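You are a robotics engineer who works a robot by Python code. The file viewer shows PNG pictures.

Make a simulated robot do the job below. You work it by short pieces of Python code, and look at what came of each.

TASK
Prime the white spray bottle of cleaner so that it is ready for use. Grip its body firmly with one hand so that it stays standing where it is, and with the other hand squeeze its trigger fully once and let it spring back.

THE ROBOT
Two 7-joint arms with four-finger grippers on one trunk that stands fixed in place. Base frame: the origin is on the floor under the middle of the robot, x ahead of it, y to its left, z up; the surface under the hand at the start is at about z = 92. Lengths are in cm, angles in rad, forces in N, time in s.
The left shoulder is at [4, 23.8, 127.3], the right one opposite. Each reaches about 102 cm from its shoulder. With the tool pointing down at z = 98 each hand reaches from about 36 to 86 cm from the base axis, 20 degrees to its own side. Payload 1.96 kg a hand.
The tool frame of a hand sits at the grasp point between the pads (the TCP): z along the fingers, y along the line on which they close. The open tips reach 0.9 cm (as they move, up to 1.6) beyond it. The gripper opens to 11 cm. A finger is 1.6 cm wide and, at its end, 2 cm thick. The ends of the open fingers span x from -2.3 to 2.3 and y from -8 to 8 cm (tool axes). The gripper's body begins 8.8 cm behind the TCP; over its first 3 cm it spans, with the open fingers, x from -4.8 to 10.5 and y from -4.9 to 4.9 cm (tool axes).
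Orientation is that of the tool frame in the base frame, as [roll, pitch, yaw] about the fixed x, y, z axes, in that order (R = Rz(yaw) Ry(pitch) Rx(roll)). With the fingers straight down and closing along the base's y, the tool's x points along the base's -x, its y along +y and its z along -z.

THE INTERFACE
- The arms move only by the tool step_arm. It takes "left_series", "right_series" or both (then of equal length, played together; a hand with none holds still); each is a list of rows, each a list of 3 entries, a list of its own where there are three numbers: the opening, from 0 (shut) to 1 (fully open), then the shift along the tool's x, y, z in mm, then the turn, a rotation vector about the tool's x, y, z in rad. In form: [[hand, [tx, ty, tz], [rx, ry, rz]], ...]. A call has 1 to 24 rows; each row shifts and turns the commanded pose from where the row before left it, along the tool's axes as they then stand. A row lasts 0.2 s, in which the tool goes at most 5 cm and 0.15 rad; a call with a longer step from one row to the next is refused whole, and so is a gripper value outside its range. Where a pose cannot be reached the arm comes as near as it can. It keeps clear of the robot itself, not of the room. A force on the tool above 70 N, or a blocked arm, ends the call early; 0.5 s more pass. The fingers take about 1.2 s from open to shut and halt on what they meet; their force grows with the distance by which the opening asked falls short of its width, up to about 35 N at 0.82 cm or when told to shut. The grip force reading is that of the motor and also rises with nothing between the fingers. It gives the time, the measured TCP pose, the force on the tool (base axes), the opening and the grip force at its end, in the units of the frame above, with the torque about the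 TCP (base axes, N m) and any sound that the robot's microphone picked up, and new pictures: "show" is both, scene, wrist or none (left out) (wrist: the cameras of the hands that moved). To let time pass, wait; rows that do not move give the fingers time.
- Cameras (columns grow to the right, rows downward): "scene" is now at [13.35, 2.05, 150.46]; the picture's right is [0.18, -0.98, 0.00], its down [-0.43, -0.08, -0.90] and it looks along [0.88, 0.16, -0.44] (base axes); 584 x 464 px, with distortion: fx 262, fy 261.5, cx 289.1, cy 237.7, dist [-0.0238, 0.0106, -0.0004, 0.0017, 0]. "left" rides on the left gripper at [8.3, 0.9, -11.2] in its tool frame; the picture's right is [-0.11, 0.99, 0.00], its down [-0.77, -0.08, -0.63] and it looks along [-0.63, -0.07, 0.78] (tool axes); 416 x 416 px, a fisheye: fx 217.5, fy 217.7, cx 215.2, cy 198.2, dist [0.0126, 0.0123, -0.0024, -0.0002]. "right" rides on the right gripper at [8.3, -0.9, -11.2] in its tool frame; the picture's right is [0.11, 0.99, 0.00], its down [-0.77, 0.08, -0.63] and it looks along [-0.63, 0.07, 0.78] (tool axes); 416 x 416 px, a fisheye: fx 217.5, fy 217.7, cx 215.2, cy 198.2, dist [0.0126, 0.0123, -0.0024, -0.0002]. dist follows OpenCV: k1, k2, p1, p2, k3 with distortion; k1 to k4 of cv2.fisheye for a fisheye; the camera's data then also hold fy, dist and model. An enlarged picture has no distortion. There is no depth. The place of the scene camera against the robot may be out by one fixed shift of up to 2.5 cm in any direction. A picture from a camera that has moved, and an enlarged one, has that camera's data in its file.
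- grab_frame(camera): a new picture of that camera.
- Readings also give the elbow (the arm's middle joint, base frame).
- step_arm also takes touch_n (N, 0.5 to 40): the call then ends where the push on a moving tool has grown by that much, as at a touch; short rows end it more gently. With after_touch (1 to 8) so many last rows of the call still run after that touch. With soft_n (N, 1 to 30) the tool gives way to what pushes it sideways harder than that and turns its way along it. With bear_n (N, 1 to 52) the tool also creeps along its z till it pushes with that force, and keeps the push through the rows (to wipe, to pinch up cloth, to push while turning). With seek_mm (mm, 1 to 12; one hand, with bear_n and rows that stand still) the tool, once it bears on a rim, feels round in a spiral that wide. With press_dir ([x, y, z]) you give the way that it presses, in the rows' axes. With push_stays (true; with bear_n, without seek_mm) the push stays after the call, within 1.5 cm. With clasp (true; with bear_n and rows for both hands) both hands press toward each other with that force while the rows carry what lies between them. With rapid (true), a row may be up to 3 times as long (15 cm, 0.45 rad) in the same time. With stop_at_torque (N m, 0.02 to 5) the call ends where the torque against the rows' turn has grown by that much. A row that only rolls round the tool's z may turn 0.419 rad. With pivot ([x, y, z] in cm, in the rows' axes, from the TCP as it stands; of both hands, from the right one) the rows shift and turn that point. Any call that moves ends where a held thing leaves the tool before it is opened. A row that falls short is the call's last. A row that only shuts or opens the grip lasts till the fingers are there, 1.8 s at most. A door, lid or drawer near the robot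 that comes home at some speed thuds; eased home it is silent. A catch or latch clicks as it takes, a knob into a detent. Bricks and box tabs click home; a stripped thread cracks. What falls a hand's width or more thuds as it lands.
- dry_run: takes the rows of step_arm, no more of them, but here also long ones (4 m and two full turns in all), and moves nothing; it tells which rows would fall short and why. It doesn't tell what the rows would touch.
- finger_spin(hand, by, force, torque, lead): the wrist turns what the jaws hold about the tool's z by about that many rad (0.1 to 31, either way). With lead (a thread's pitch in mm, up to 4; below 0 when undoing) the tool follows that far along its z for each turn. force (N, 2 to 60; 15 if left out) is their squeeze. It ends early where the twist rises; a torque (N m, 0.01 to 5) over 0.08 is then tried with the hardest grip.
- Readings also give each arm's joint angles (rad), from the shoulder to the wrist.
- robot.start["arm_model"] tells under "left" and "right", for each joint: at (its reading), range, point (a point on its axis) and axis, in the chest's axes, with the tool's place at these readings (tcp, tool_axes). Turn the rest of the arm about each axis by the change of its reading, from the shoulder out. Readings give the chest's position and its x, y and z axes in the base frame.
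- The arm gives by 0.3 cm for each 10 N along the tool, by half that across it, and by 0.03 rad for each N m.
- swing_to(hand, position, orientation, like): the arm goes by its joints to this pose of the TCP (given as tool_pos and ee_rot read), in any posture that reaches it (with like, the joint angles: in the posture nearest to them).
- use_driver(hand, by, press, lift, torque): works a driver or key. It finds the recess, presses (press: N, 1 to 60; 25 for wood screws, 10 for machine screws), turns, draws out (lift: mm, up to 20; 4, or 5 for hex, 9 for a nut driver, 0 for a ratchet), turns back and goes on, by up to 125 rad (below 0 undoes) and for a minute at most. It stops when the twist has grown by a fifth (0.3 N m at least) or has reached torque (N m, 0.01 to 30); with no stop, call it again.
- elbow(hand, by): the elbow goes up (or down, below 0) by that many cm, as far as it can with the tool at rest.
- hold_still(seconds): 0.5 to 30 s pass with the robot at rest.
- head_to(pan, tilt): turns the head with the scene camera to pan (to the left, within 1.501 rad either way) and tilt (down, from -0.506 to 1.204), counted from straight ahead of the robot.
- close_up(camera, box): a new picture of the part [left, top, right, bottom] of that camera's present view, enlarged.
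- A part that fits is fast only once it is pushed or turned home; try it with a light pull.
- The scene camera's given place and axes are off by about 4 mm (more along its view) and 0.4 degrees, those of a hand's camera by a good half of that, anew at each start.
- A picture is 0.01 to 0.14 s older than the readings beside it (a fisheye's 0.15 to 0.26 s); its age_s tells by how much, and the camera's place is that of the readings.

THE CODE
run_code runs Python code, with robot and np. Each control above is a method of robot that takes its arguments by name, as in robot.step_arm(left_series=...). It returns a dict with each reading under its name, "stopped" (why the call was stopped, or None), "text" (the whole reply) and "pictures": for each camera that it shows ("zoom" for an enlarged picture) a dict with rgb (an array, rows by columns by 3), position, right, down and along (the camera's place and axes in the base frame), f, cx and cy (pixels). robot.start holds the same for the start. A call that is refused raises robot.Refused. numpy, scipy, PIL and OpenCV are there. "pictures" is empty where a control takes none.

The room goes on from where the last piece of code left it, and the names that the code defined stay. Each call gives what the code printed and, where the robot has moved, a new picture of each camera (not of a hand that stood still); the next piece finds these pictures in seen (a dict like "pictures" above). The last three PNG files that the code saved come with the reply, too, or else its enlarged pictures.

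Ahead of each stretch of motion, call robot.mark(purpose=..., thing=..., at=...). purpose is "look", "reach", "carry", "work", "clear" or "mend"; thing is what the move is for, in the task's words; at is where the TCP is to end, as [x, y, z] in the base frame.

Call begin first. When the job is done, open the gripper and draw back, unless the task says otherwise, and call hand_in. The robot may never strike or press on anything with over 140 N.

Request:
begin()

```text
The code runs in /workdir/runs/start0.
time: 0.0
left_tool_pos: [47.85, 22.33, 119.75]
left_ee_rot: [-3.14, -0.001, -3.051]
left_force: [0.4, -0.5, 0.2]
left_torque: [-0.02, 0.01, 0.01]
left_width: 10.99
left_gripper_force: 0.1
left_joint angles: [1.868, 0.82, -1.522, 2.075, -1.981, 2.103, -2.489]
left_elbow: [35.08, 53.93, 136.91]
right_tool_pos: [42.88, -12.32, 117.88]
right_ee_rot: [-3.141, 0.001, -3.054]
right_force: [0.2, 0.7, -0.5]
right_torque: [0.0, 0.0, 0.0]
right_width: 11.0
right_gripper_force: 0.1
right_joint angles: [1.754, 0.606, -1.388, 2.192, -2.005, 2.121, -2.335]
right_elbow: [41.55, -46.32, 134.9]
chest position: [0.0, -0.11, 127.36]
chest axes: [[1.0, 0.0, 0.0], [0.0, 1.0, 0.0], [0.0, 0.0, 1.0]]
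head pan, tilt: [0.178, 0.456]
at 0 s; pictures: scene, right, left
```

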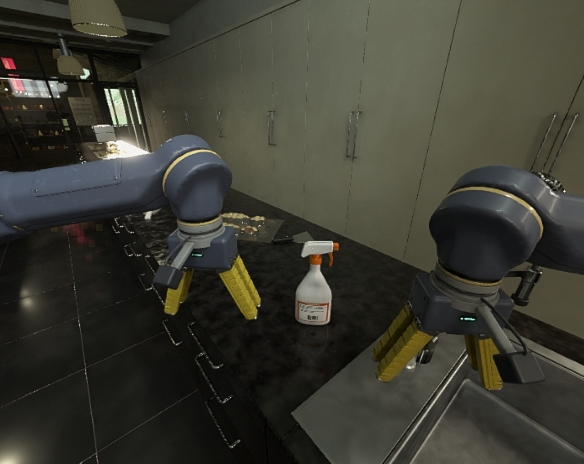

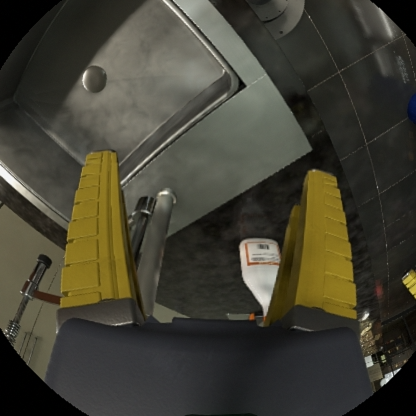

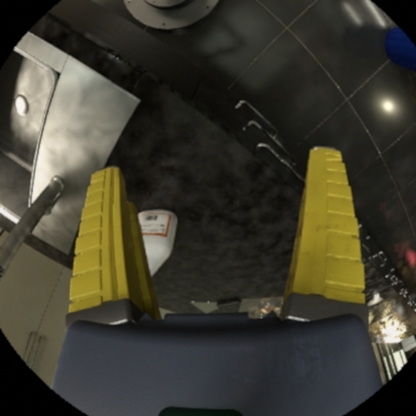

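```python
import json
s=robot.start
print(s.keys())
for k,v in s['pictures'].items():
    print(k,{a:b for a,b in v.items() if a!='rgb'})
print(s['arm_model'])
z=robot.close_up(camera='scene',box=[265,230,365,330])
print(z['text'])
Z0=z['pictures']['zoom']
print({a:b for a,b in Z0.items() if a!='rgb'},Z0['rgb'].shape)
z=robot.close_up(camera='right',box=[205,225,315,335])
Z1=z['pictures']['zoom']
print({a:b for a,b in Z1.items() if a!='rgb'},Z1['rgb'].shape)
z=robot.close_up(camera='left',box=[105,190,205,290])
Z2=z['pictures']['zoom']
print({a:b for a,b in Z2.items() if a!='rgb'},Z2['rgb'].shape)
```

```text
dict_keys(['stopped', 'text', 'time', 'left_tool_pos', 'left_ee_rot', 'left_force', 'left_torque', 'left_width', 'left_gripper_force', 'left_joint angles', 'left_elbow', 'right_tool_pos', 'right_ee_rot', 'right_force', 'right_torque', 'right_width', 'right_gripper_force', 'right_joint angles', 'right_elbow', 'chest position', 'chest axes', 'head pan, tilt', 'pictures', 'arm_model'])
scene {'position': array([ 13.35,   2.05, 150.46]), 'right': array([ 0.1772, -0.9842,  0.    ]), 'down': array([-0.4326, -0.0779, -0.8982]), 'along': array([ 0.884 ,  0.1592, -0.4395]), 'f': 262.0, 'cx': 289.1, 'cy': 237.7, 'fy': 261.5, 'dist': array([-0.0238,  0.0106, -0.0004,  0.0017,  0.    ]), 'model': 'radial', 'age_s': 0.038}
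right {'position': array([ 34.82, -13.91, 129.  ]), 'right': array([-0.1937,  0.9811,  0.0024]), 'down': array([0.7627, 0.149 , 0.6294]), 'along': array([ 0.6171,  0.1238, -0.7771]), 'f': 217.5, 'cx': 215.2, 'cy': 198.2, 'fy': 217.7, 'dist': array([ 0.0126,  0.0123, -0.0024, -0.0002]), 'model': 'fisheye', 'age_s': 0.219}
left {'position': array([ 39.56,  22.48, 130.93]), 'right': array([ 1.630e-02,  9.999e-01, -9.000e-04]), 'down': array([ 0.7771, -0.0121,  0.6293]), 'along': array([ 0.6292, -0.011 , -0.7772]), 'f': 217.5, 'cx': 215.2, 'cy': 198.2, 'fy': 217.7, 'dist': array([ 0.0126,  0.0123, -0.0024, -0.0002]), 'model': 'fisheye', 'age_s': 0.223}
{'left': {'at': [1.8675, 0.82065, -1.52193, 2.07572, -1.9806, 2.1026, -2.48832], 'range': [[-1.15192, 2.96706], [-0.40143, 2.56563], [-2.56563, 2.56563], [0.03491, 2.51327], [-2.86234, 2.86234], [-2.86234, 2.86234], [-3.00197, 3.00197]], 'point': [[4.0, 16.11, 0.0], [4.0, 23.83, 0.0], [12.66, 33.54, 2.65], [35.12, 53.95, 9.68], [41.22, 44.54, 12.12], [47.85, 22.36, 15.19], [47.84, 22.35, 9.69]], 'axis': [[0.0, -1.0, 0.0], [-0.2923, 0.0, 0.9563], [-0.652, -0.7316, -0.1993], [0.3261, -0.0333, -0.9447], [-0.2838, 0.9498, -0.1314], [0.4618, 0.7335, 0.4987], [0.0006, 0.0016, 1.0]], 'slides': [False, False, False, False, False, False, False], 'tcp': [47.83, 22.32, -7.6], 'tool_axes': [[-0.9959, -0.091, 0.0007], [-0.091, 0.9959, -0.0016], [-0.0006, -0.0016, -1.0]]}, 'right': {'at': [1.75406, 0.60545, -1.38701, 2.19213, -2.00626, 2.12005, -2.33612], 'range': [[-1.15192, 2.96706], [-0.40143, 2.56563], [-2.56563, 2.56563], [0.03491, 2.51327], [-2.86234, 2.86234], [-2.86234, 2.86234], [-3.00197, 3.00197]], 'point': [[4.0, -16.11, 0.0], [4.0, -23.83, 0.0], [14.73, -31.39, 1.99], [41.49, -46.34, 7.56], [44.1, -35.45, 10.06], [42.93, -12.36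, 13.38], [42.93, -12.36, 7.88]], 'axis': [[0.0, -1.0, 0.0], [0.1822, 0.0, -0.9833], [0.8085, -0.5692, 0.1498], [-0.2814, -0.1503, 0.9478], [-0.0503, 0.9886, 0.1418], [-0.6748, 0.5433, -0.4996], [-0.0005, 0.0005, -1.0]], 'slides': [False, False, False, False, False, False, False], 'tcp': [42.92, -12.35, -9.41], 'tool_axes': [[-0.9962, -0.0874, 0.0004], [-0.0875, 0.9962, 0.0006], [-0.0005, 0.0005, -1.0]]}}
4.60 times; it has an f, cx and cy of its own
{'position': array([ 13.35,   2.05, 150.46]), 'right': array([ 0.1772, -0.9842,  0.    ]), 'down': array([-0.4326, -0.0779, -0.8982]), 'along': array([ 0.884 ,  0.1592, -0.4395]), 'f': 1204.0, 'cx': 172.8, 'cy': 35.2, 'age_s': 0.038} (462, 584, 3)
{'position': array([ 34.82, -13.91, 129.  ]), 'right': array([-0.1937,  0.9811,  0.0024]), 'down': array([0.7627, 0.149 , 0.6294]), 'along': array([ 0.6171,  0.1238, -0.7771]), 'f': 632.1, 'cx': 44.3, 'cy': -78.4, 'age_s': 0.219} (416, 416, 3)
{'position': array([ 39.56,  22.48, 130.93]), 'right': array([ 1.630e-02,  9.999e-01, -9.000e-04]), 'down': array([ 0.7771, -0.0121,  0.6293]), 'along': array([ 0.6292, -0.011 , -0.7772]), 'f': 767.5, 'cx': 452.0, 'cy': 35.3, 'age_s': 0.223} (416, 416, 3)
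at 0 s; pictures: 002_zoom.png, 003_zoom.png, 004_zoom.png
```

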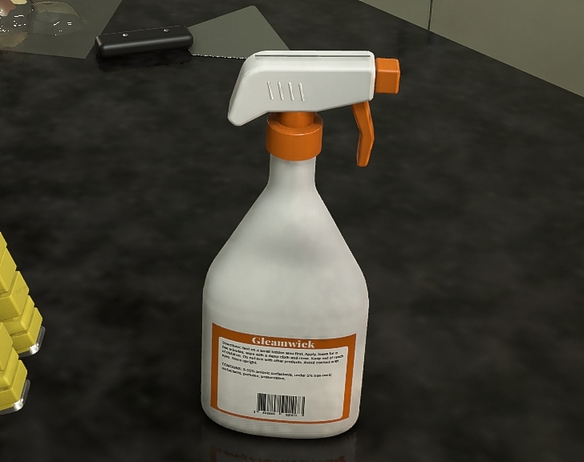

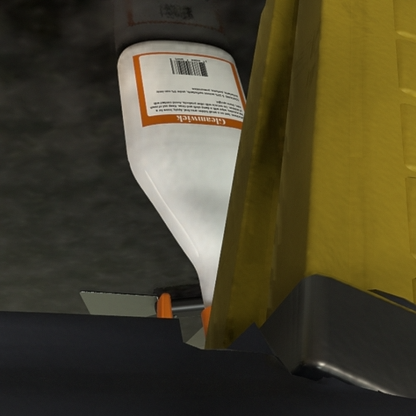

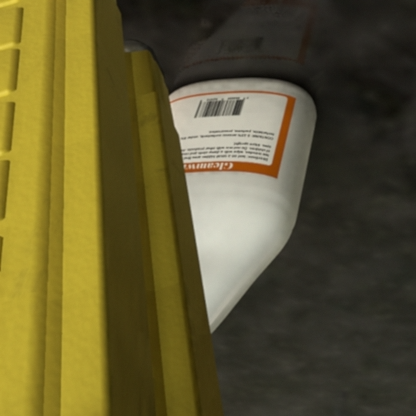

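```python
from PIL import Image
import cv2
def cam(v): return {a:b for a,b in v.items() if a!='rgb'}
def save(v,name,sc=2):
    im=v['rgb'] if isinstance(v,dict) else v
    Image.fromarray(im).resize((im.shape[1]*sc,im.shape[0]*sc),Image.LANCZOS).save(name)
A=robot.close_up(camera='scene',box=[295,235,345,275])['pictures']['zoom']
B=robot.close_up(camera='scene',box=[285,285,345,332])['pictures']['zoom']
C=robot.close_up(camera='scene',box=[150,190,450,430])['pictures']['zoom']
print(cam(A),cam(B),cam(C))
save(A,'a.png');save(B,'b.png');save(C,'c.png')
```

```text
{'position': array([ 13.35,   2.05, 150.46]), 'right': array([ 0.1772, -0.9842,  0.    ]), 'down': array([-0.4326, -0.0779, -0.8982]), 'along': array([ 0.884 ,  0.1592, -0.4395]), 'f': 3018.8, 'cx': -64.1, 'cy': 31.0, 'age_s': 0.038} {'position': array([ 13.35,   2.05, 150.46]), 'right': array([ 0.1772, -0.9842,  0.    ]), 'down': array([-0.4326, -0.0779, -0.8982]), 'along': array([ 0.884 ,  0.1592, -0.4395]), 'f': 2545.5, 'cx': 40.1, 'cy': -460.1, 'age_s': 0.038} {'position': array([ 13.35,   2.05, 150.46]), 'right': array([ 0.1772, -0.9842,  0.    ]), 'down': array([-0.4326, -0.0779, -0.8982]), 'along': array([ 0.884 ,  0.1592, -0.4395]), 'f': 496.6, 'cx': 272.2, 'cy': 91.1, 'age_s': 0.038}
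at 0 s; pictures: a.png, b.png, c.png
```

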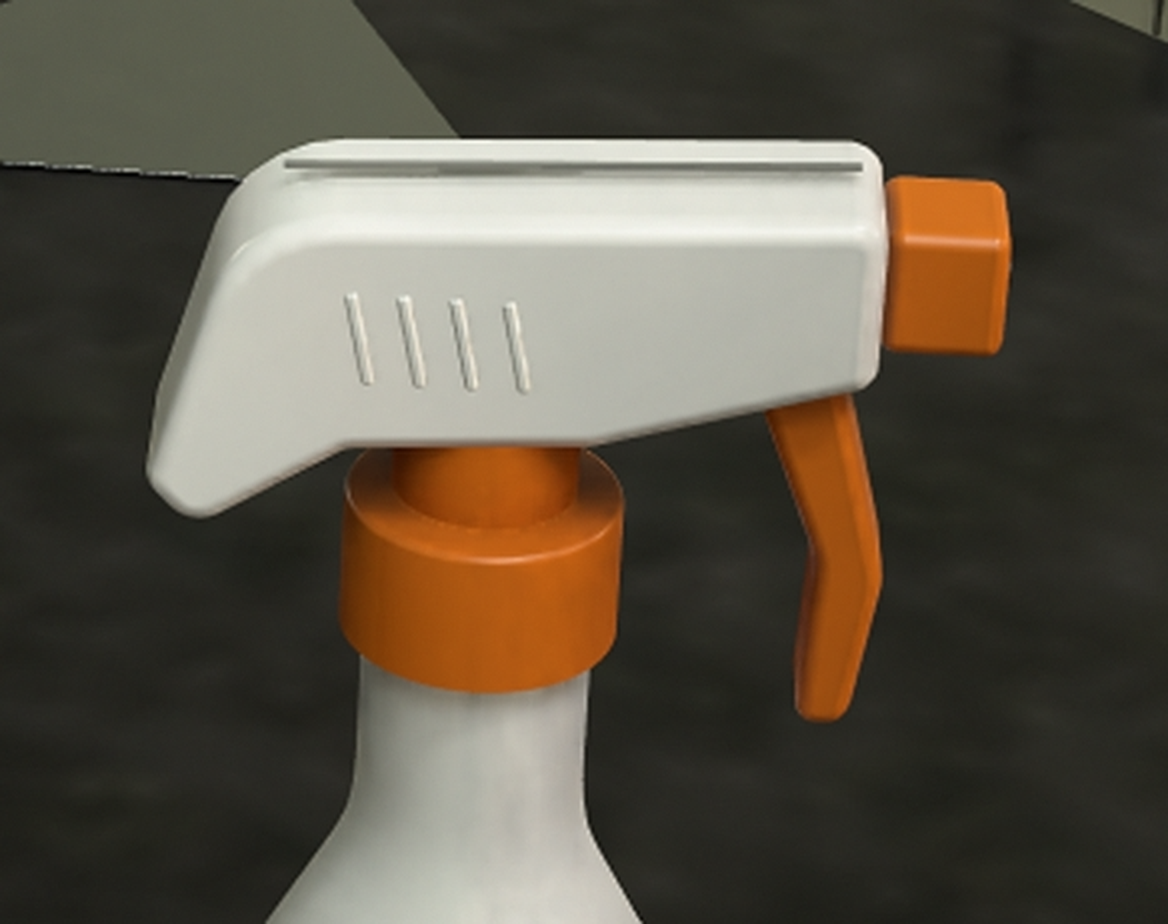

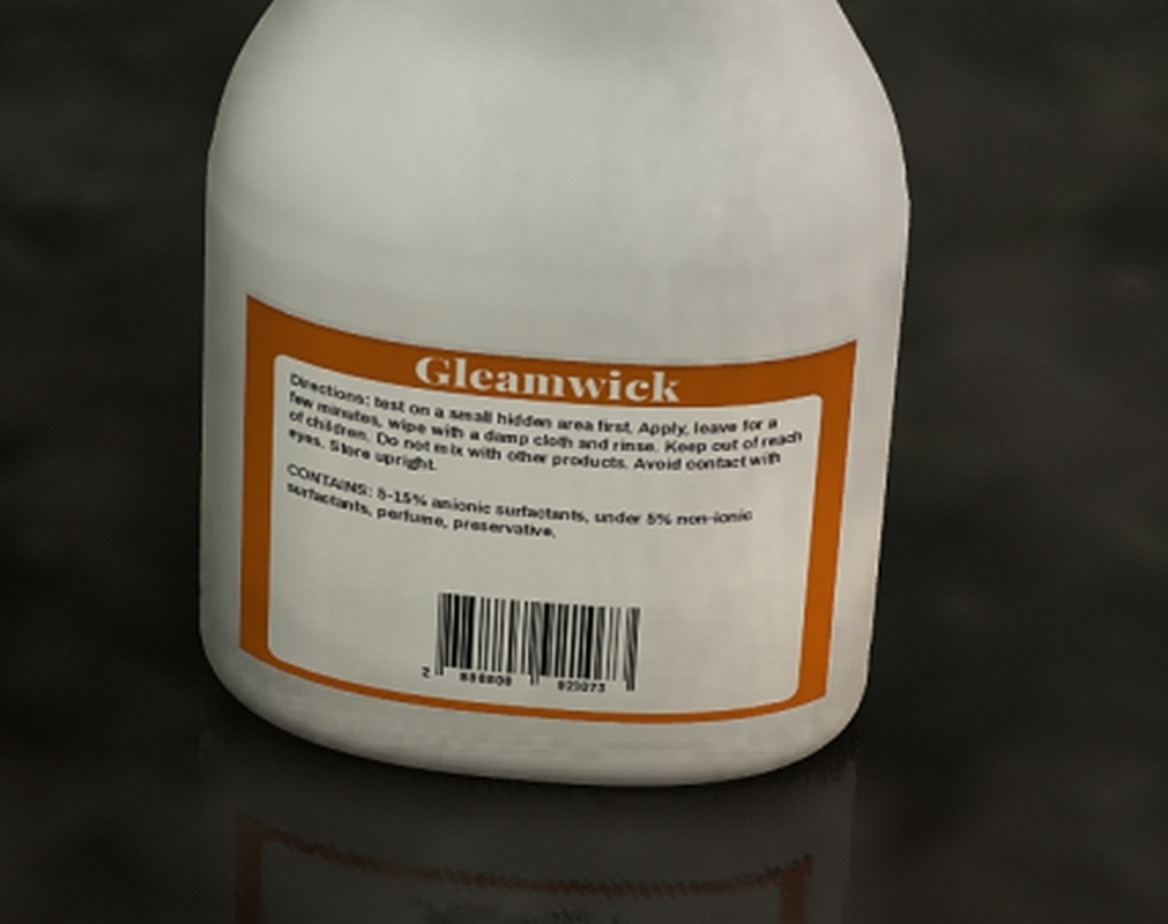

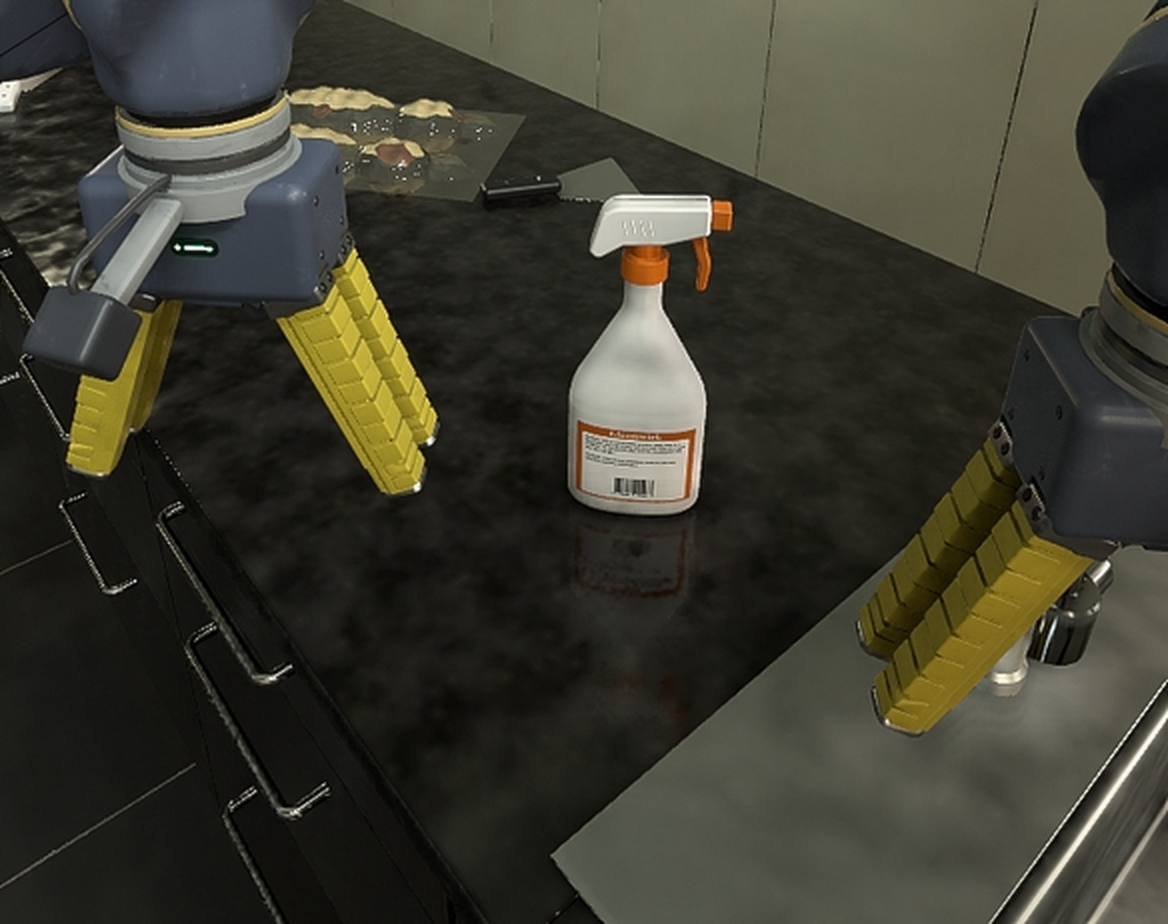

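```python
D=robot.close_up(camera='right',box=[230,230,290,290])['pictures']['zoom']
E=robot.close_up(camera='left',box=[128,200,188,260])['pictures']['zoom']
F=robot.close_up(camera='right',box=[225,280,285,340])['pictures']['zoom']
print(cam(D),cam(E),cam(F))
save(D,'a.png');save(E,'b.png');save(F,'c.png')
```

```text
{'position': array([ 34.82, -13.91, 129.  ]), 'right': array([-0.1937,  0.9811,  0.0024]), 'down': array([0.7627, 0.149 , 0.6294]), 'along': array([ 0.6171,  0.1238, -0.7771]), 'f': 1305.2, 'cx': -84.8, 'cy': -192.4, 'age_s': 0.219} {'position': array([ 39.56,  22.48, 130.93]), 'right': array([ 1.630e-02,  9.999e-01, -9.000e-04]), 'down': array([ 0.7771, -0.0121,  0.6293]), 'along': array([ 0.6292, -0.011 , -0.7772]), 'f': 1345.0, 'cx': 584.6, 'cy': -4.6, 'age_s': 0.223} {'position': array([ 34.82, -13.91, 129.  ]), 'right': array([-0.1937,  0.9811,  0.0024]), 'down': array([0.7627, 0.149 , 0.6294]), 'along': array([ 0.6171,  0.1238, -0.7771]), 'f': 1061.8, 'cx': -22.7, 'cy': -418.1, 'age_s': 0.219}
at 0 s; pictures: a.png, b.png, c.png
```

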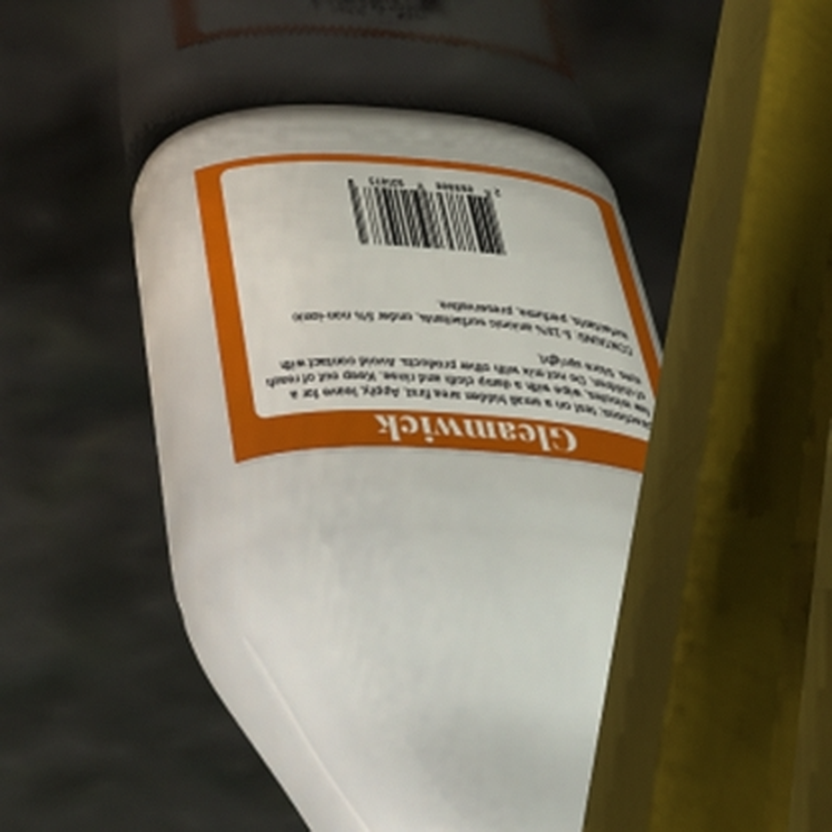

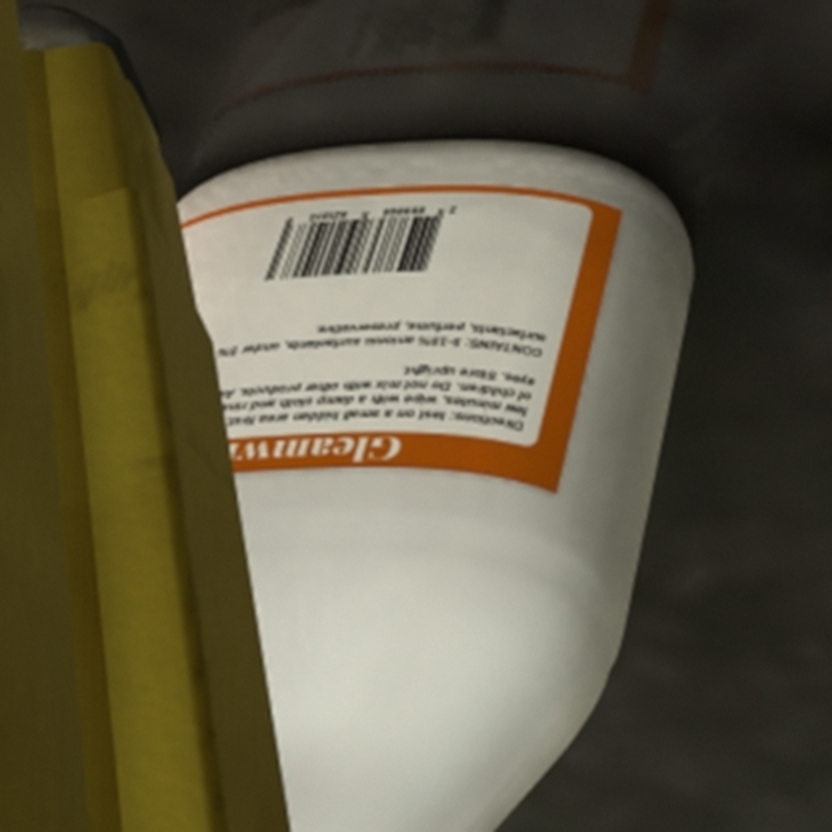

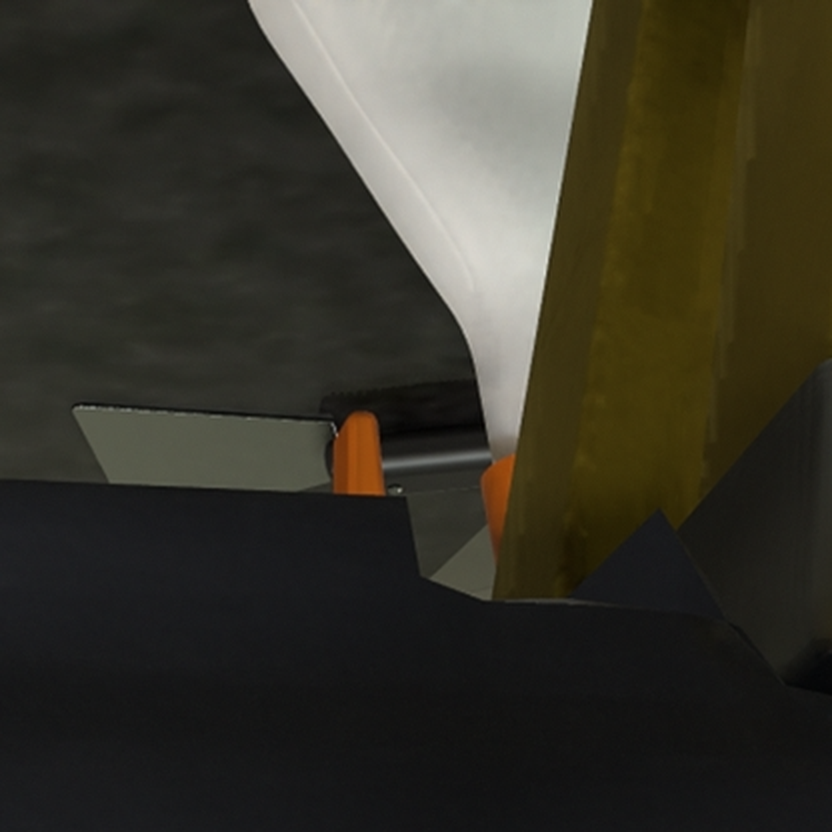

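```python
from scipy.optimize import least_squares
from scipy.spatial.transform import Rotation as Rot
np.set_printoptions(precision=2,suppress=True)
def ray(c,u,v,sc=2):
    u=(u+.5)/sc-.5; v=(v+.5)/sc-.5
    d=c['right']*(u-c['cx'])/c['f']+c['down']*(v-c['cy'])/c['f']+c['along']
    return np.array(c['position'],float),d/np.linalg.norm(d)
def tri(rs):
    M=np.zeros((3,3));b=np.zeros(3)
    for o,d in rs:
        P=np.eye(3)-np.outer(d,d);M+=P;b+=P@o
    p=np.linalg.solve(M,b)
    return p,[round(float(np.linalg.norm(np.cross(p-o,d))),2) for o,d in rs]
def proj(c,p,sc=2,shift=0):
    q=np.array(p)-c['position']-shift
    z=q@c['along']
    return np.stack([((q@c['right'])/z*c['f']+c['cx']+.5)*sc-.5,((q@c['down'])/z*c['f']+c['cy']+.5)*sc-.5],-1)
feat={'bcTL':[(B,440,593),(D,505,254),(E,431,270)],
'bcTR':[(B,640,608),(D,360,244),(E,265,279)],
'G':[(B,416,372),(D,577,440),(E,401,449)],
'lTL':[(B,247,294),(E,557,493)],
'lBL':[(B,239,647),(E,622,210),(D,612,205)],
'lTR':[(B,857,339),(D,236,463)],
'lBR':[(B,825,696),(D,194,170)],
'tip':[(A,820,718),(F,362,412)]}
for k,v in feat.items():
    print(k,tri([ray(*a) for a in v]), tri([ray(*a) for a in v[1:]]) if len(v)>2 else '')
def res(sh):
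    r=[]
    for k,v in feat.items():
        rs=[ray(*a) for a in v]; rs[0]=(rs[0][0]+sh,rs[0][1])
        p,_=tri(rs)
        for o,d in rs: r+=list(np.cross(p-o,d))
    return np.r_[r,sh*0.05]
sh=least_squares(res,np.zeros(3)).x;print(sh)
for k,v in feat.items():
    rs=[ray(*a) for a in v]; rs[0]=(rs[0][0]+sh,rs[0][1]); print(k,tri(rs))
```

```text
bcTL (array([74.55,  7.85, 95.32]), [1.01, 0.7, 0.38]) (array([74.83,  8.17, 95.65]), [0.23, 0.23])
bcTR (array([74.66,  4.77, 95.42]), [1.01, 0.72, 0.37]) (array([74.93,  5.08, 95.76]), [0.24, 0.24])
G (array([74.39,  8.31, 99.75]), [1.01, 0.65, 0.42]) (array([ 74.72,   8.62, 100.05]), [0.19, 0.19])
lTL (array([76.84, 10.74, 98.36]), [0.5, 0.5]) 
lBL (array([75.16, 11.  , 93.13]), [0.98, 0.35, 0.7]) (array([75.44, 11.27, 93.47]), [0.23, 0.23])
lTR (array([ 72.84,   1.16, 102.24]), [0.58, 0.58]) 
lBR (array([73.08,  1.22, 95.38]), [0.69, 0.69]) 
tip (array([ 74.22,   1.62, 113.06]), [0.37, 0.37]) 
[1.15 0.84 0.72]
bcTL (array([74.84,  8.15, 95.66]), [0.03, 0.22, 0.24])
bcTR (array([74.93,  5.07, 95.77]), [0.03, 0.23, 0.25])
G (array([ 74.72,   8.61, 100.05]), [0.01, 0.19, 0.18])
lTL (array([ 75.37,  11.3 , 100.43]), [0.13, 0.13])
lBL (array([75.45, 11.29, 93.47]), [0.03, 0.24, 0.23])
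lTR (array([ 75.91,   2.1 , 100.74]), [0.07, 0.07])
lBR (array([76.01,  2.12, 93.64]), [0.11, 0.11])
tip (array([ 77.34,   2.61, 112.17]), [0.01, 0.01])
at 0 s; pictures: none, as the robot has not moved
```

```python
def sray(c,u,v,sc=2):
    o,d=ray(c,u,v,sc);return o+sh,d
def onplane(r,p0,n):
    o,d=r;n=np.array(n,float);return o+d*((np.array(p0)-o)@n)/(d@n)
for zt in (118,119,120):
    a=onplane(sray(A,285,163),[0,0,zt],[0,0,1]);b=onplane(sray(A,862,167),[0,0,zt],[0,0,1]);print(zt,a,b,np.degrees(np.arctan2((b-a)[0],-(b-a)[1])))
yaw=np.radians(3.3)
n=np.array([np.cos(yaw),np.sin(yaw),0]); c0=np.array([77.5,6.8,92])
for nm,(u,v),off in [('groove back',(285,163),0),('groove front',(862,167),0),('collar L top',(344,492),0),('collar R top',(625,500),0),('collar L bot',(340,615),0),('collar R bot',(617,630),0),('collar front top',(483,562),-1.7),('collar front bot',(483,693),-1.7),
 ('neck L',(358,740),0),('neck R',(586,740),0),('neck L low',(352,800),0),('neck R low',(586,815),0),('tail',(147,470),-1.2),('tail bottom',(197,517),-1.2),('back top',(235,260),-1.3),('back top2',(300,228),-1.3),('front top',(878,232),-1.3),('front bot',(875,385),-1.3),('shroud bot',(480,445),-1.3),
 ('nozzle',(1008,245),-.8),('nozzle bot',(1003,350),-.8),('trig top front',(850,395),-.3),('trig top back',(768,412),-.6),('trig knee front',(881,580),-.5),('trig knee back',(812,560),-.5),('trig tip front',(848,712),-.5),('trig tip back',(797,708),-.5)]:
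    print(nm,onplane(sray(A,u,v),c0+n*off,n))
for nm,(u,v),off in [('L top',(207,170),0),('R top',(909,205),0),('L bot',(200,620),0),('R bot',(868,690),0),('front bot',(540,781),-2.4)]:
    print(nm,onplane(sray(B,u,v),c0+n*off,n))
for nm,c,(u,v) in [('R bot',D,(132,215)),('R top',D,(178,600)),('L bot',E,(694,270)),('L top',E,(620,655)),('neck',F,(480,400)),('collar',F,(481,480))]:
    print(nm,onplane(ray(c,u,v),c0,n))
G=robot.close_up(camera='scene',box=[370,250,584,464])['pictures']['zoom']
H=robot.close_up(camera='right',box=[80,160,240,330])['pictures']['zoom']
I=robot.close_up(camera='left',box=[0,150,130,290])['pictures']['zoom']
save(G,'a.png');save(H,'b.png');save(I,'c.png')
```

```text
118 [ 79.4   9.5 118. ] [ 80.53   2.63 118.  ] 9.331737483272468
119 [ 77.44   9.3  119.  ] [ 78.54   2.64 119.  ] 9.331737483272498
120 [ 75.49   9.1  120.  ] [ 76.55   2.65 120.  ] 9.331737483272532
groove back [ 77.36   9.29 119.04]
groove front [ 77.74   2.64 119.4 ]
collar L top [ 77.4    8.45 114.66]
collar R top [ 77.6    5.11 114.78]
collar L bot [ 77.41   8.44 112.94]
collar R bot [ 77.6    5.11 112.97]
collar front top [ 75.81   6.65 114.81]
collar front bot [ 75.81   6.57 113.02]
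neck L [ 77.42   8.16 111.17]
neck R [ 77.58   5.4  111.38]
neck L low [ 77.42   8.21 110.3 ]
neck R low [ 77.58   5.34 110.3 ]
tail [ 76.07  10.68 115.49]
tail bottom [ 76.11  10.07 114.89]
back top [ 76.03   9.7  118.41]
back top2 [ 76.07   8.96 118.88]
front top [ 76.45   2.41 119.24]
front bot [ 76.46   2.3  117.26]
shroud bot [ 76.2    6.78 116.15]
nozzle [ 77.04   0.93 118.91]
nozzle bot [ 77.04   0.88 117.54]
trig top front [ 77.44   2.57 116.55]
trig top back [ 77.09   3.5  116.43]
trig knee front [ 77.27   2.03 114.19]
trig knee back [ 77.23   2.86 114.41]
trig tip front [ 77.26   2.29 112.33]
trig tip back [ 77.22   2.9  112.34]
L top [ 77.19  12.19 101.41]
R top [ 77.81   1.48 101.76]
L bot [77.19 12.2  92.31]
R bot [77.81  1.44 92.05]
front bot [75.12  6.45 91.84]
R bot [77.82  1.24 93.68]
R top [ 77.82   1.28 102.61]
L bot [77.18 12.42 93.05]
L top [ 77.18  12.44 102.33]
neck [ 77.59   5.22 111.68]
collar [ 77.61   4.95 113.12]
at 0 s; pictures: a.png, b.png, c.png
```

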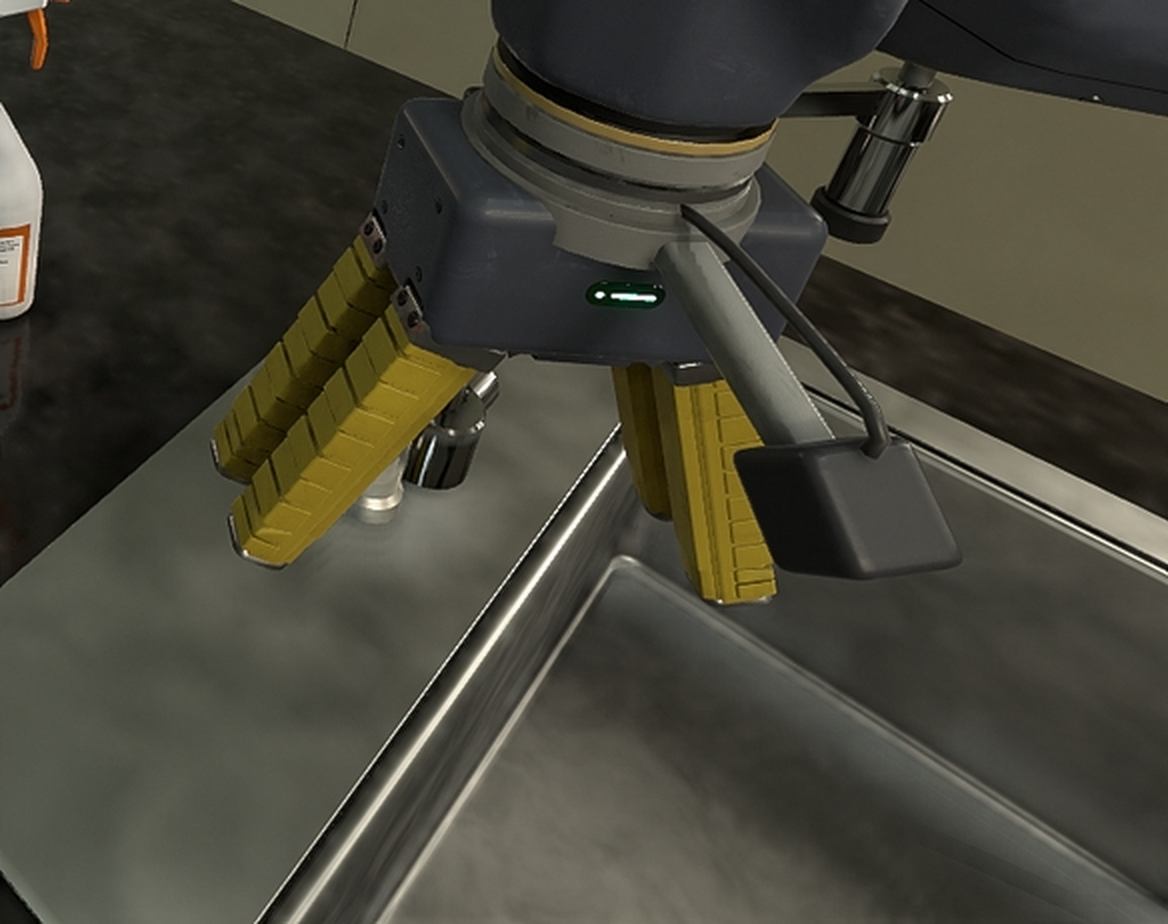

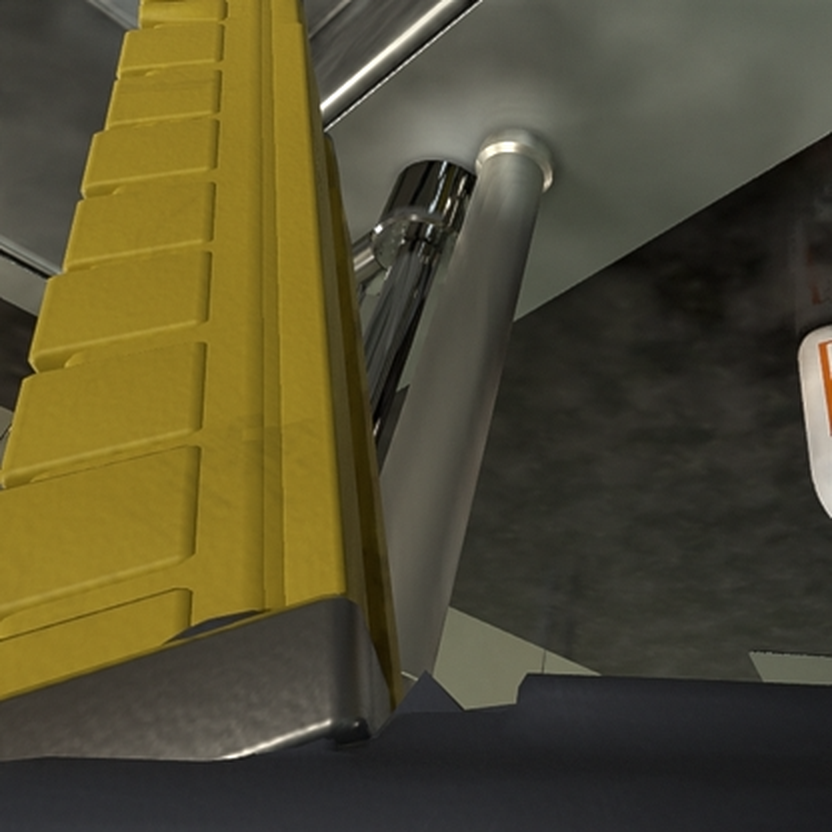

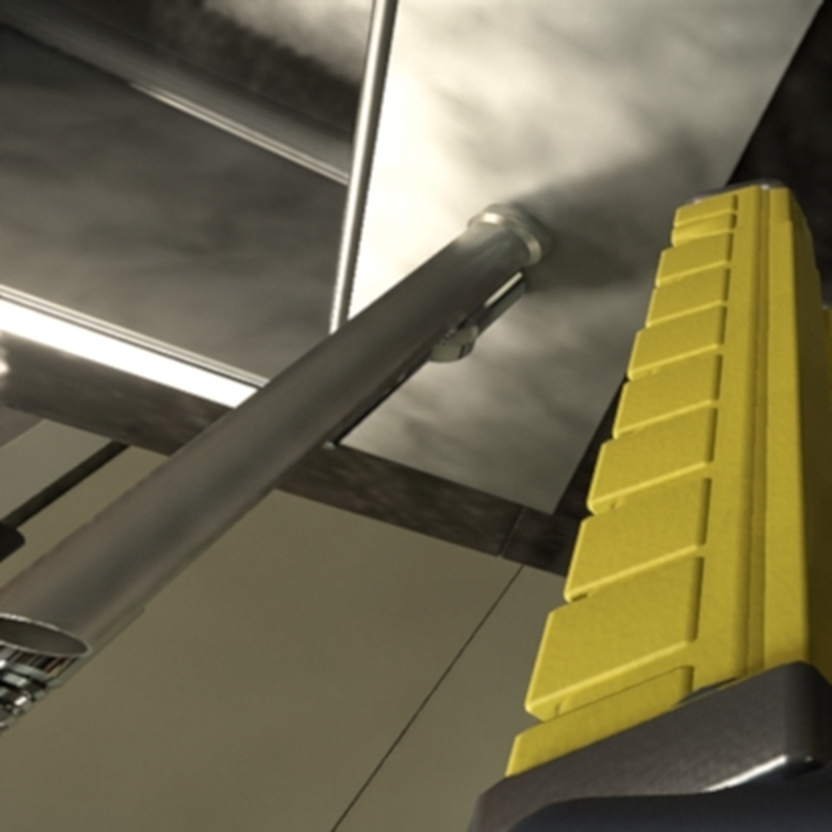

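```python
print('post base',tri([ray(H,513,165),ray(I,510,237),sray(G,380,500)]))
print('faucet base',tri([ray(H,438,185),sray(G,437,470)]))
pb=tri([ray(H,513,165),ray(I,510,237),sray(G,380,500)])[0]
print('post top',tri([ray(I,25,635),(pb,np.array([0,0,1.]))]))
J=robot.close_up(camera='scene',box=[430,60,584,320])['pictures']['zoom']
K=robot.close_up(camera='right',box=[0,230,100,380])['pictures']['zoom']
save(J,'a.png');save(K,'b.png');save(s['pictures']['left'],'c.png')
```

```text
post base (array([ 65.39, -19.15,  92.1 ]), [0.64, 0.18, 0.78])
faucet base (array([ 64.42, -21.93,  96.02]), [0.27, 0.27])
post top (array([ 65.39, -19.14, 118.56]), [0.0, 0.0])
at 0 s; pictures: a.png, b.png, c.png
```

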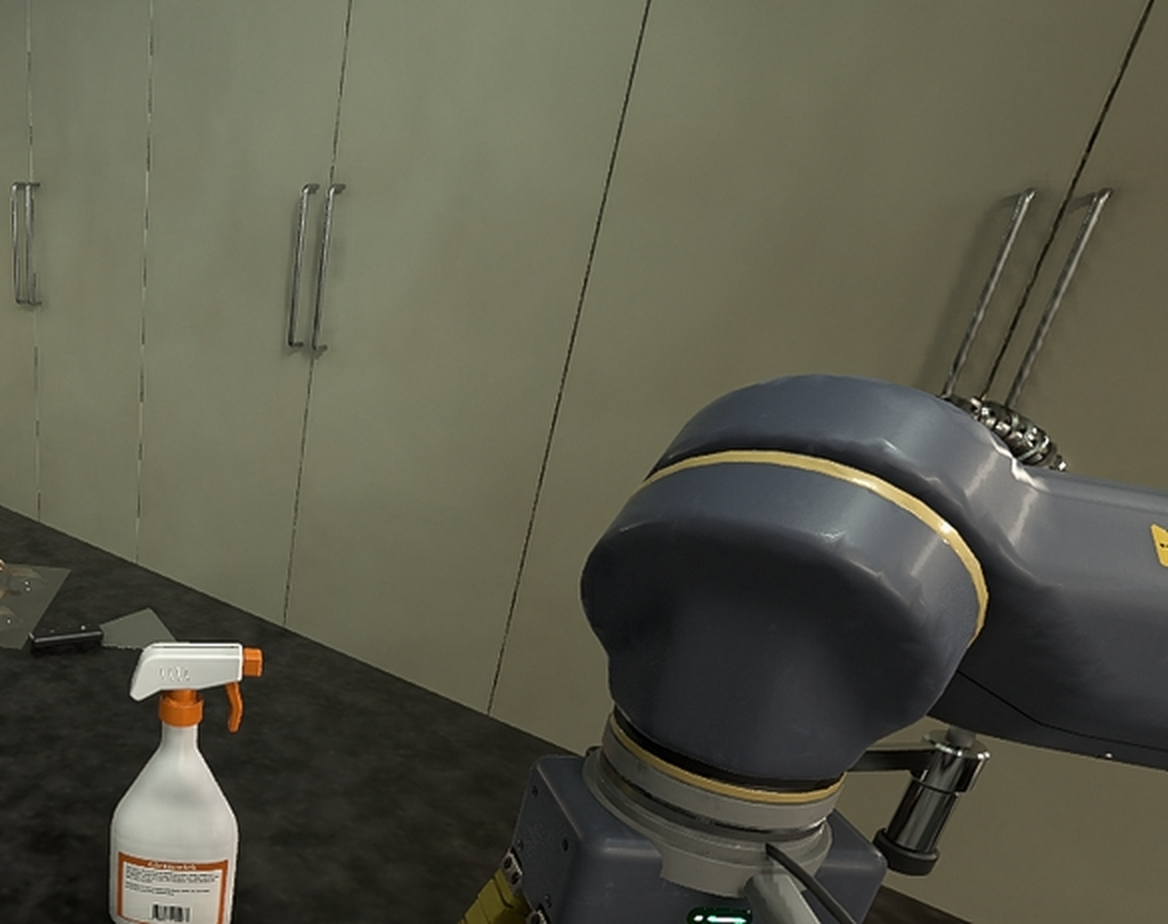

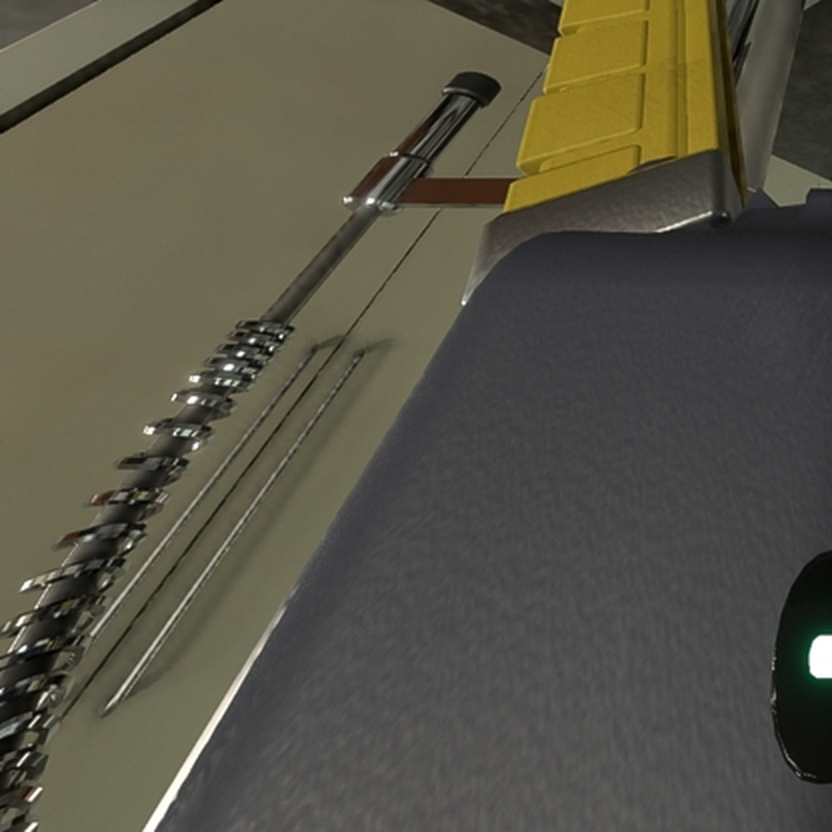

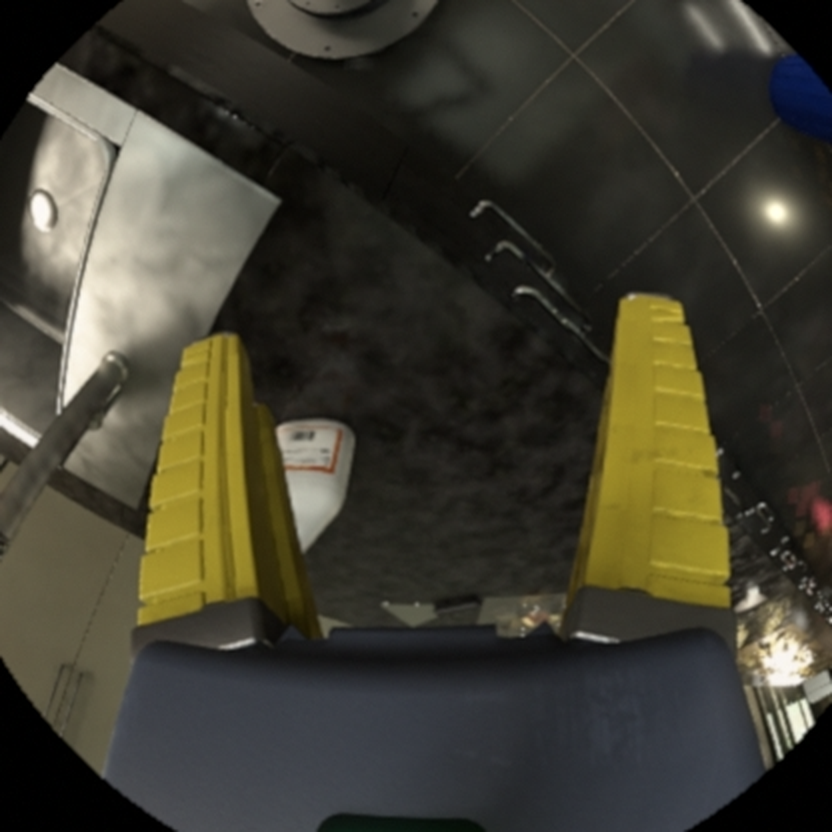

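```python
def yawof(r1,r2,z):
    a=onplane(r1,[0,0,z],[0,0,1]);b=onplane(r2,[0,0,z],[0,0,1]);return a,b,round(float(np.degrees(np.arctan2((b-a)[0],-(b-a)[1]))),2)
print('label top',yawof(sray(B,247,294),sray(B,857,339),100.55))
print('label bot',yawof(sray(B,239,647),sray(B,825,696),93.55))
print('barcode',yawof(sray(B,440,593),sray(B,640,608),95.7))
print('barcode R',yawof(ray(D,505,254),ray(D,360,244),95.7))
print('label R',yawof(ray(D,612,205),ray(D,194,170),93.55))
print('barcode L',yawof(ray(E,431,270),ray(E,265,279),95.7))
print('nozzle',yawof(sray(A,905,237),sray(A,992,242),119))
print('spray head',tri([ray(K,473,88),sray(J,905,855)]),tri([ray(K,372,203),sray(J,957,745)]))
def fray(c,u,v,sc=2):
    u=(u+.5)/sc-.5; v=(v+.5)/sc-.5
    a=np.array([(u-c['cx'])/c['f'],(v-c['cy'])/c['fy']]);td=np.linalg.norm(a);t=td;k=c['dist']
    for i in range(20): t=td/(1+k[0]*t**2+k[1]*t**4+k[2]*t**6+k[3]*t**8)
    d=(c['right']*a[0]+c['down']*a[1])/td*np.sin(t)+c['along']*np.cos(t)
    return np.array(c['position'],float),d
def pose(r,h): return np.array(r[h+'_tool_pos'],float),Rot.from_euler('xyz',r[h+'_ee_rot']).as_matrix()
pL,RL=pose(s,'left');pR,RR=pose(s,'right')
for nm,uv in [('base in',(283,635)),('base in2',(258,600)),('base out',(138,622)),('tip in',(238,338)),('tip out',(185,348)),('base in',(563,630)),('base in2',(582,590)),('base out',(730,605)),('tip in',(620,298)),('tip out',(682,303))]:
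    p=onplane(fray(s['pictures']['left'],*uv),pL+RL[:,0]*2.3,RL[:,0]);print(nm,RL.T@(p-pL))
AM=s['arm_model'];chest=np.array(s['chest position'])
def fk(h,q):
    m=AM[h];T=np.eye(4);pts=[]
    for i in range(7):
        p=np.array(m['point'][i]);a=np.array(m['axis'][i]);a=a/np.linalg.norm(a)
        pts.append((T@np.r_[p,1])[:3]+chest)
        R=Rot.from_rotvec(a*(q[i]-m['at'][i])).as_matrix();M=np.eye(4);M[:3,:3]=R;M[:3,3]=p-R@p
        T=T@M
    return (T@np.r_[m['tcp'],1])[:3]+chest,T[:3,:3]@np.array(m['tool_axes']).T,np.array(pts)
q=np.array(AM['left']['at'])
for e in (0.035,0.2,0.4,0.6,0.8):
    q[3]=e;P=fk('left',q)[2];print(e,np.linalg.norm(P[5]-P[1]))
```

```text
label top (array([ 75.43,  11.29, 100.55]), array([ 76.04,   2.11, 100.55]), 3.75)
label bot (array([75.39, 11.31, 93.55]), array([75.95,  2.14, 93.55]), 3.52)
barcode (array([74.82,  8.12, 95.7 ]), array([75.04,  5.05, 95.7 ]), 4.11)
barcode R (array([75.13,  8.21, 95.7 ]), array([75.38,  5.19, 95.7 ]), 4.79)
label R (array([75.69, 11.3 , 93.55]), array([76.28,  2.18, 93.55]), 3.67)
barcode L (array([74.47,  8.28, 95.7 ]), array([74.65,  5.17, 95.7 ]), 3.41)
nozzle (array([ 76.85,   2.1 , 119.  ]), array([ 76.9 ,   1.12, 119.  ]), 3.03)
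spray head (array([ 73.79, -43.26, 109.6 ]), [0.21, 0.21]) (array([ 74.88, -44.1 , 117.93]), [0.12, 0.12])
base in [ 2.3  -1.95 -9.07]
base in2 [ 2.3  -2.5  -8.51]
base out [ 2.3  -4.75 -9.19]
tip in [ 2.3  -5.91 -0.01]
tip out [ 2.3  -7.96 -0.13]
base in [ 2.3   2.07 -9.12]
base in2 [ 2.3   2.45 -8.53]
base out [ 2.3   4.69 -9.26]
tip in [2.3  6.05 0.22]
tip out [ 2.3   8.03 -0.24]
0.035 78.69980823919869
0.2 78.87068626253527
0.4 78.36999534173363
0.6 77.09888794736831
0.8 75.07070402006899
at 0 s; pictures: none, as the robot has not moved
```

```python
from scipy.spatial.transform import Slerp
psi=np.radians(3.7);U=np.array([np.sin(psi),-np.cos(psi),0]);N=np.array([np.cos(psi),np.sin(psi),0]);Zv=np.array([0,0,1.])
c0=np.array([77.6,6.8,92.])
def rows_from(p,R,poses,grips):
    rows=[]
    for (p2,R2),g in zip(poses,grips):
        rows.append([float(g),[float(x) for x in R.T@(p2-p)*10],[float(x) for x in Rot.from_matrix(R.T@R2).as_rotvec()]]);p,R=p2,R2
    return rows
def ease(n,a=0.25):
    t=(np.arange(n)+.5)/n;v=np.minimum(1,np.minimum(t,1-t)/a);return np.cumsum(v)/v.sum()
def bez(P,t):
    P=[np.array(x,float) for x in P]
    while len(P)>1:P=[a*(1-t)+b*t for a,b in zip(P[:-1],P[1:])]
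    return P[0]
def path(P,R0,R1,n):
    sl=Slerp([0,1],Rot.from_matrix([R0,R1]))
    return [(bez(P,t),sl(min(1,t)).as_matrix()) for t in ease(n)]
pit=np.radians(10)
zt=U*np.cos(pit)-Zv*np.sin(pit);xt=U*np.sin(pit)+Zv*np.cos(pit);RLg=np.c_[xt,np.cross(zt,xt),zt]
pLg=c0+Zv*6.0
pLpre=pLg-zt*12
posesL=path([pL,pL+[14,2,-5],pLpre-zt*6,pLpre],RL,RLg,19)
rowsL=rows_from(pL,RL,posesL,[1]*19)
for (p,R),r in zip(posesL,rowsL): print(p,'wrist',p-R[:,2]*22.8,round(np.linalg.norm(p-R[:,2]*22.8-[4,23.7,127.4]),1),'tips',p+R@[0,8,1],p+R@[0,-8,1],round(np.linalg.norm(r[1])),round(np.linalg.norm(r[2]),3))
print(robot.dry_run(left_series=rowsL+[[1,[0,0,40],[0,0,0]]]*3)['text'])
```

```text
[ 48.16  22.37 119.64] wrist [ 48.34  22.61 142.44] 46.8 tips [ 47.35  30.32 118.56] [ 48.95  14.4  118.71] 3 0.015
[ 49.09  22.5  119.29] wrist [ 49.76  23.33 142.06] 48.1 tips [ 48.04  30.4  118.03] [ 50.09  14.54 118.54] 10 0.044
[ 50.64  22.7  118.65] wrist [ 52.08  24.55 141.33] 50.1 tips [ 49.17  30.48 117.1 ] [ 51.99  14.77 118.2 ] 17 0.073
[ 52.81  22.95 117.65] wrist [ 55.23  26.27 140.08] 52.8 tips [ 50.75  30.51 115.74] [ 54.66  15.11 117.6 ] 24 0.102
[ 55.57  23.22 116.23] wrist [ 59.09  28.49 138.14] 56.3 tips [ 52.75  30.41 113.92] [ 58.08  15.57 116.63] 31 0.131
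[ 58.42  23.43 114.6 ] wrist [ 62.87  30.8  135.71] 59.9 tips [ 54.81  30.13 111.95] [ 61.64  16.08 115.41] 33 0.139
[ 61.17  23.55 112.88] wrist [ 66.31  33.02 132.97] 63.3 tips [ 56.8   29.67 109.98] [ 65.1   16.6  114.01] 33 0.139
[ 63.8   23.58 111.1 ] wrist [ 69.36  35.1  129.97] 66.4 tips [ 58.71  29.04 108.06] [ 68.41  17.11 112.48] 32 0.139
[ 66.28  23.5  109.31] wrist [ 71.99  37.   126.78] 69.3 tips [ 60.52  28.23 106.24] [ 71.54  17.59 110.86] 31 0.139
[ 68.57  23.31 107.57] wrist [ 74.16  38.67 123.47] 71.8 tips [ 62.21  27.26 104.56] [ 74.44  18.02 109.18] 29 0.139
[ 70.65  23.   105.9 ] wrist [ 75.84  40.06 120.11] 74.0 tips [ 63.77  26.12 103.06] [ 77.06  18.39 107.48] 27 0.139
[ 72.47  22.57 104.35] wrist [ 77.02  41.13 116.78] 75.8 tips [ 65.17  24.84 101.79] [ 79.38  18.67 105.82] 24 0.139
[ 74.02  21.99 102.98] wrist [ 77.66  41.85 113.57] 77.1 tips [ 66.4   23.4  100.79] [ 81.33  18.83 104.24] 22 0.139
[ 75.27  21.26 101.81] wrist [ 77.76  42.18 110.54] 77.9 tips [ 67.41  21.83 100.08] [ 82.9   18.86 102.78] 19 0.139
[ 76.13  20.44 100.94] wrist [ 77.35  42.11 107.91] 78.1 tips [68.17 20.22 99.72] [ 83.99  18.75 101.56] 15 0.131
[ 76.58  19.69 100.45] wrist [ 76.69  41.78 106.08] 77.9 tips [68.59 18.9  99.67] [ 84.55  18.54 100.74] 10 0.102
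[ 76.77  19.1  100.21] wrist [ 76.03  41.4  104.9 ] 77.5 tips [68.81 17.91 99.76] [ 84.79  18.34 100.25] 7 0.073
[ 76.83  18.72 100.11] wrist [ 75.56  41.11 104.25] 77.2 tips [68.89 17.3  99.86] [84.87 18.18 99.99] 4 0.044
[ 76.84  18.59 100.08] wrist [ 75.39  41.   104.04] 77.1 tips [68.92 17.09 99.91] [84.88 18.13 99.91] 1 0.015
every row is in reach
at 0 s; pictures: scene
```

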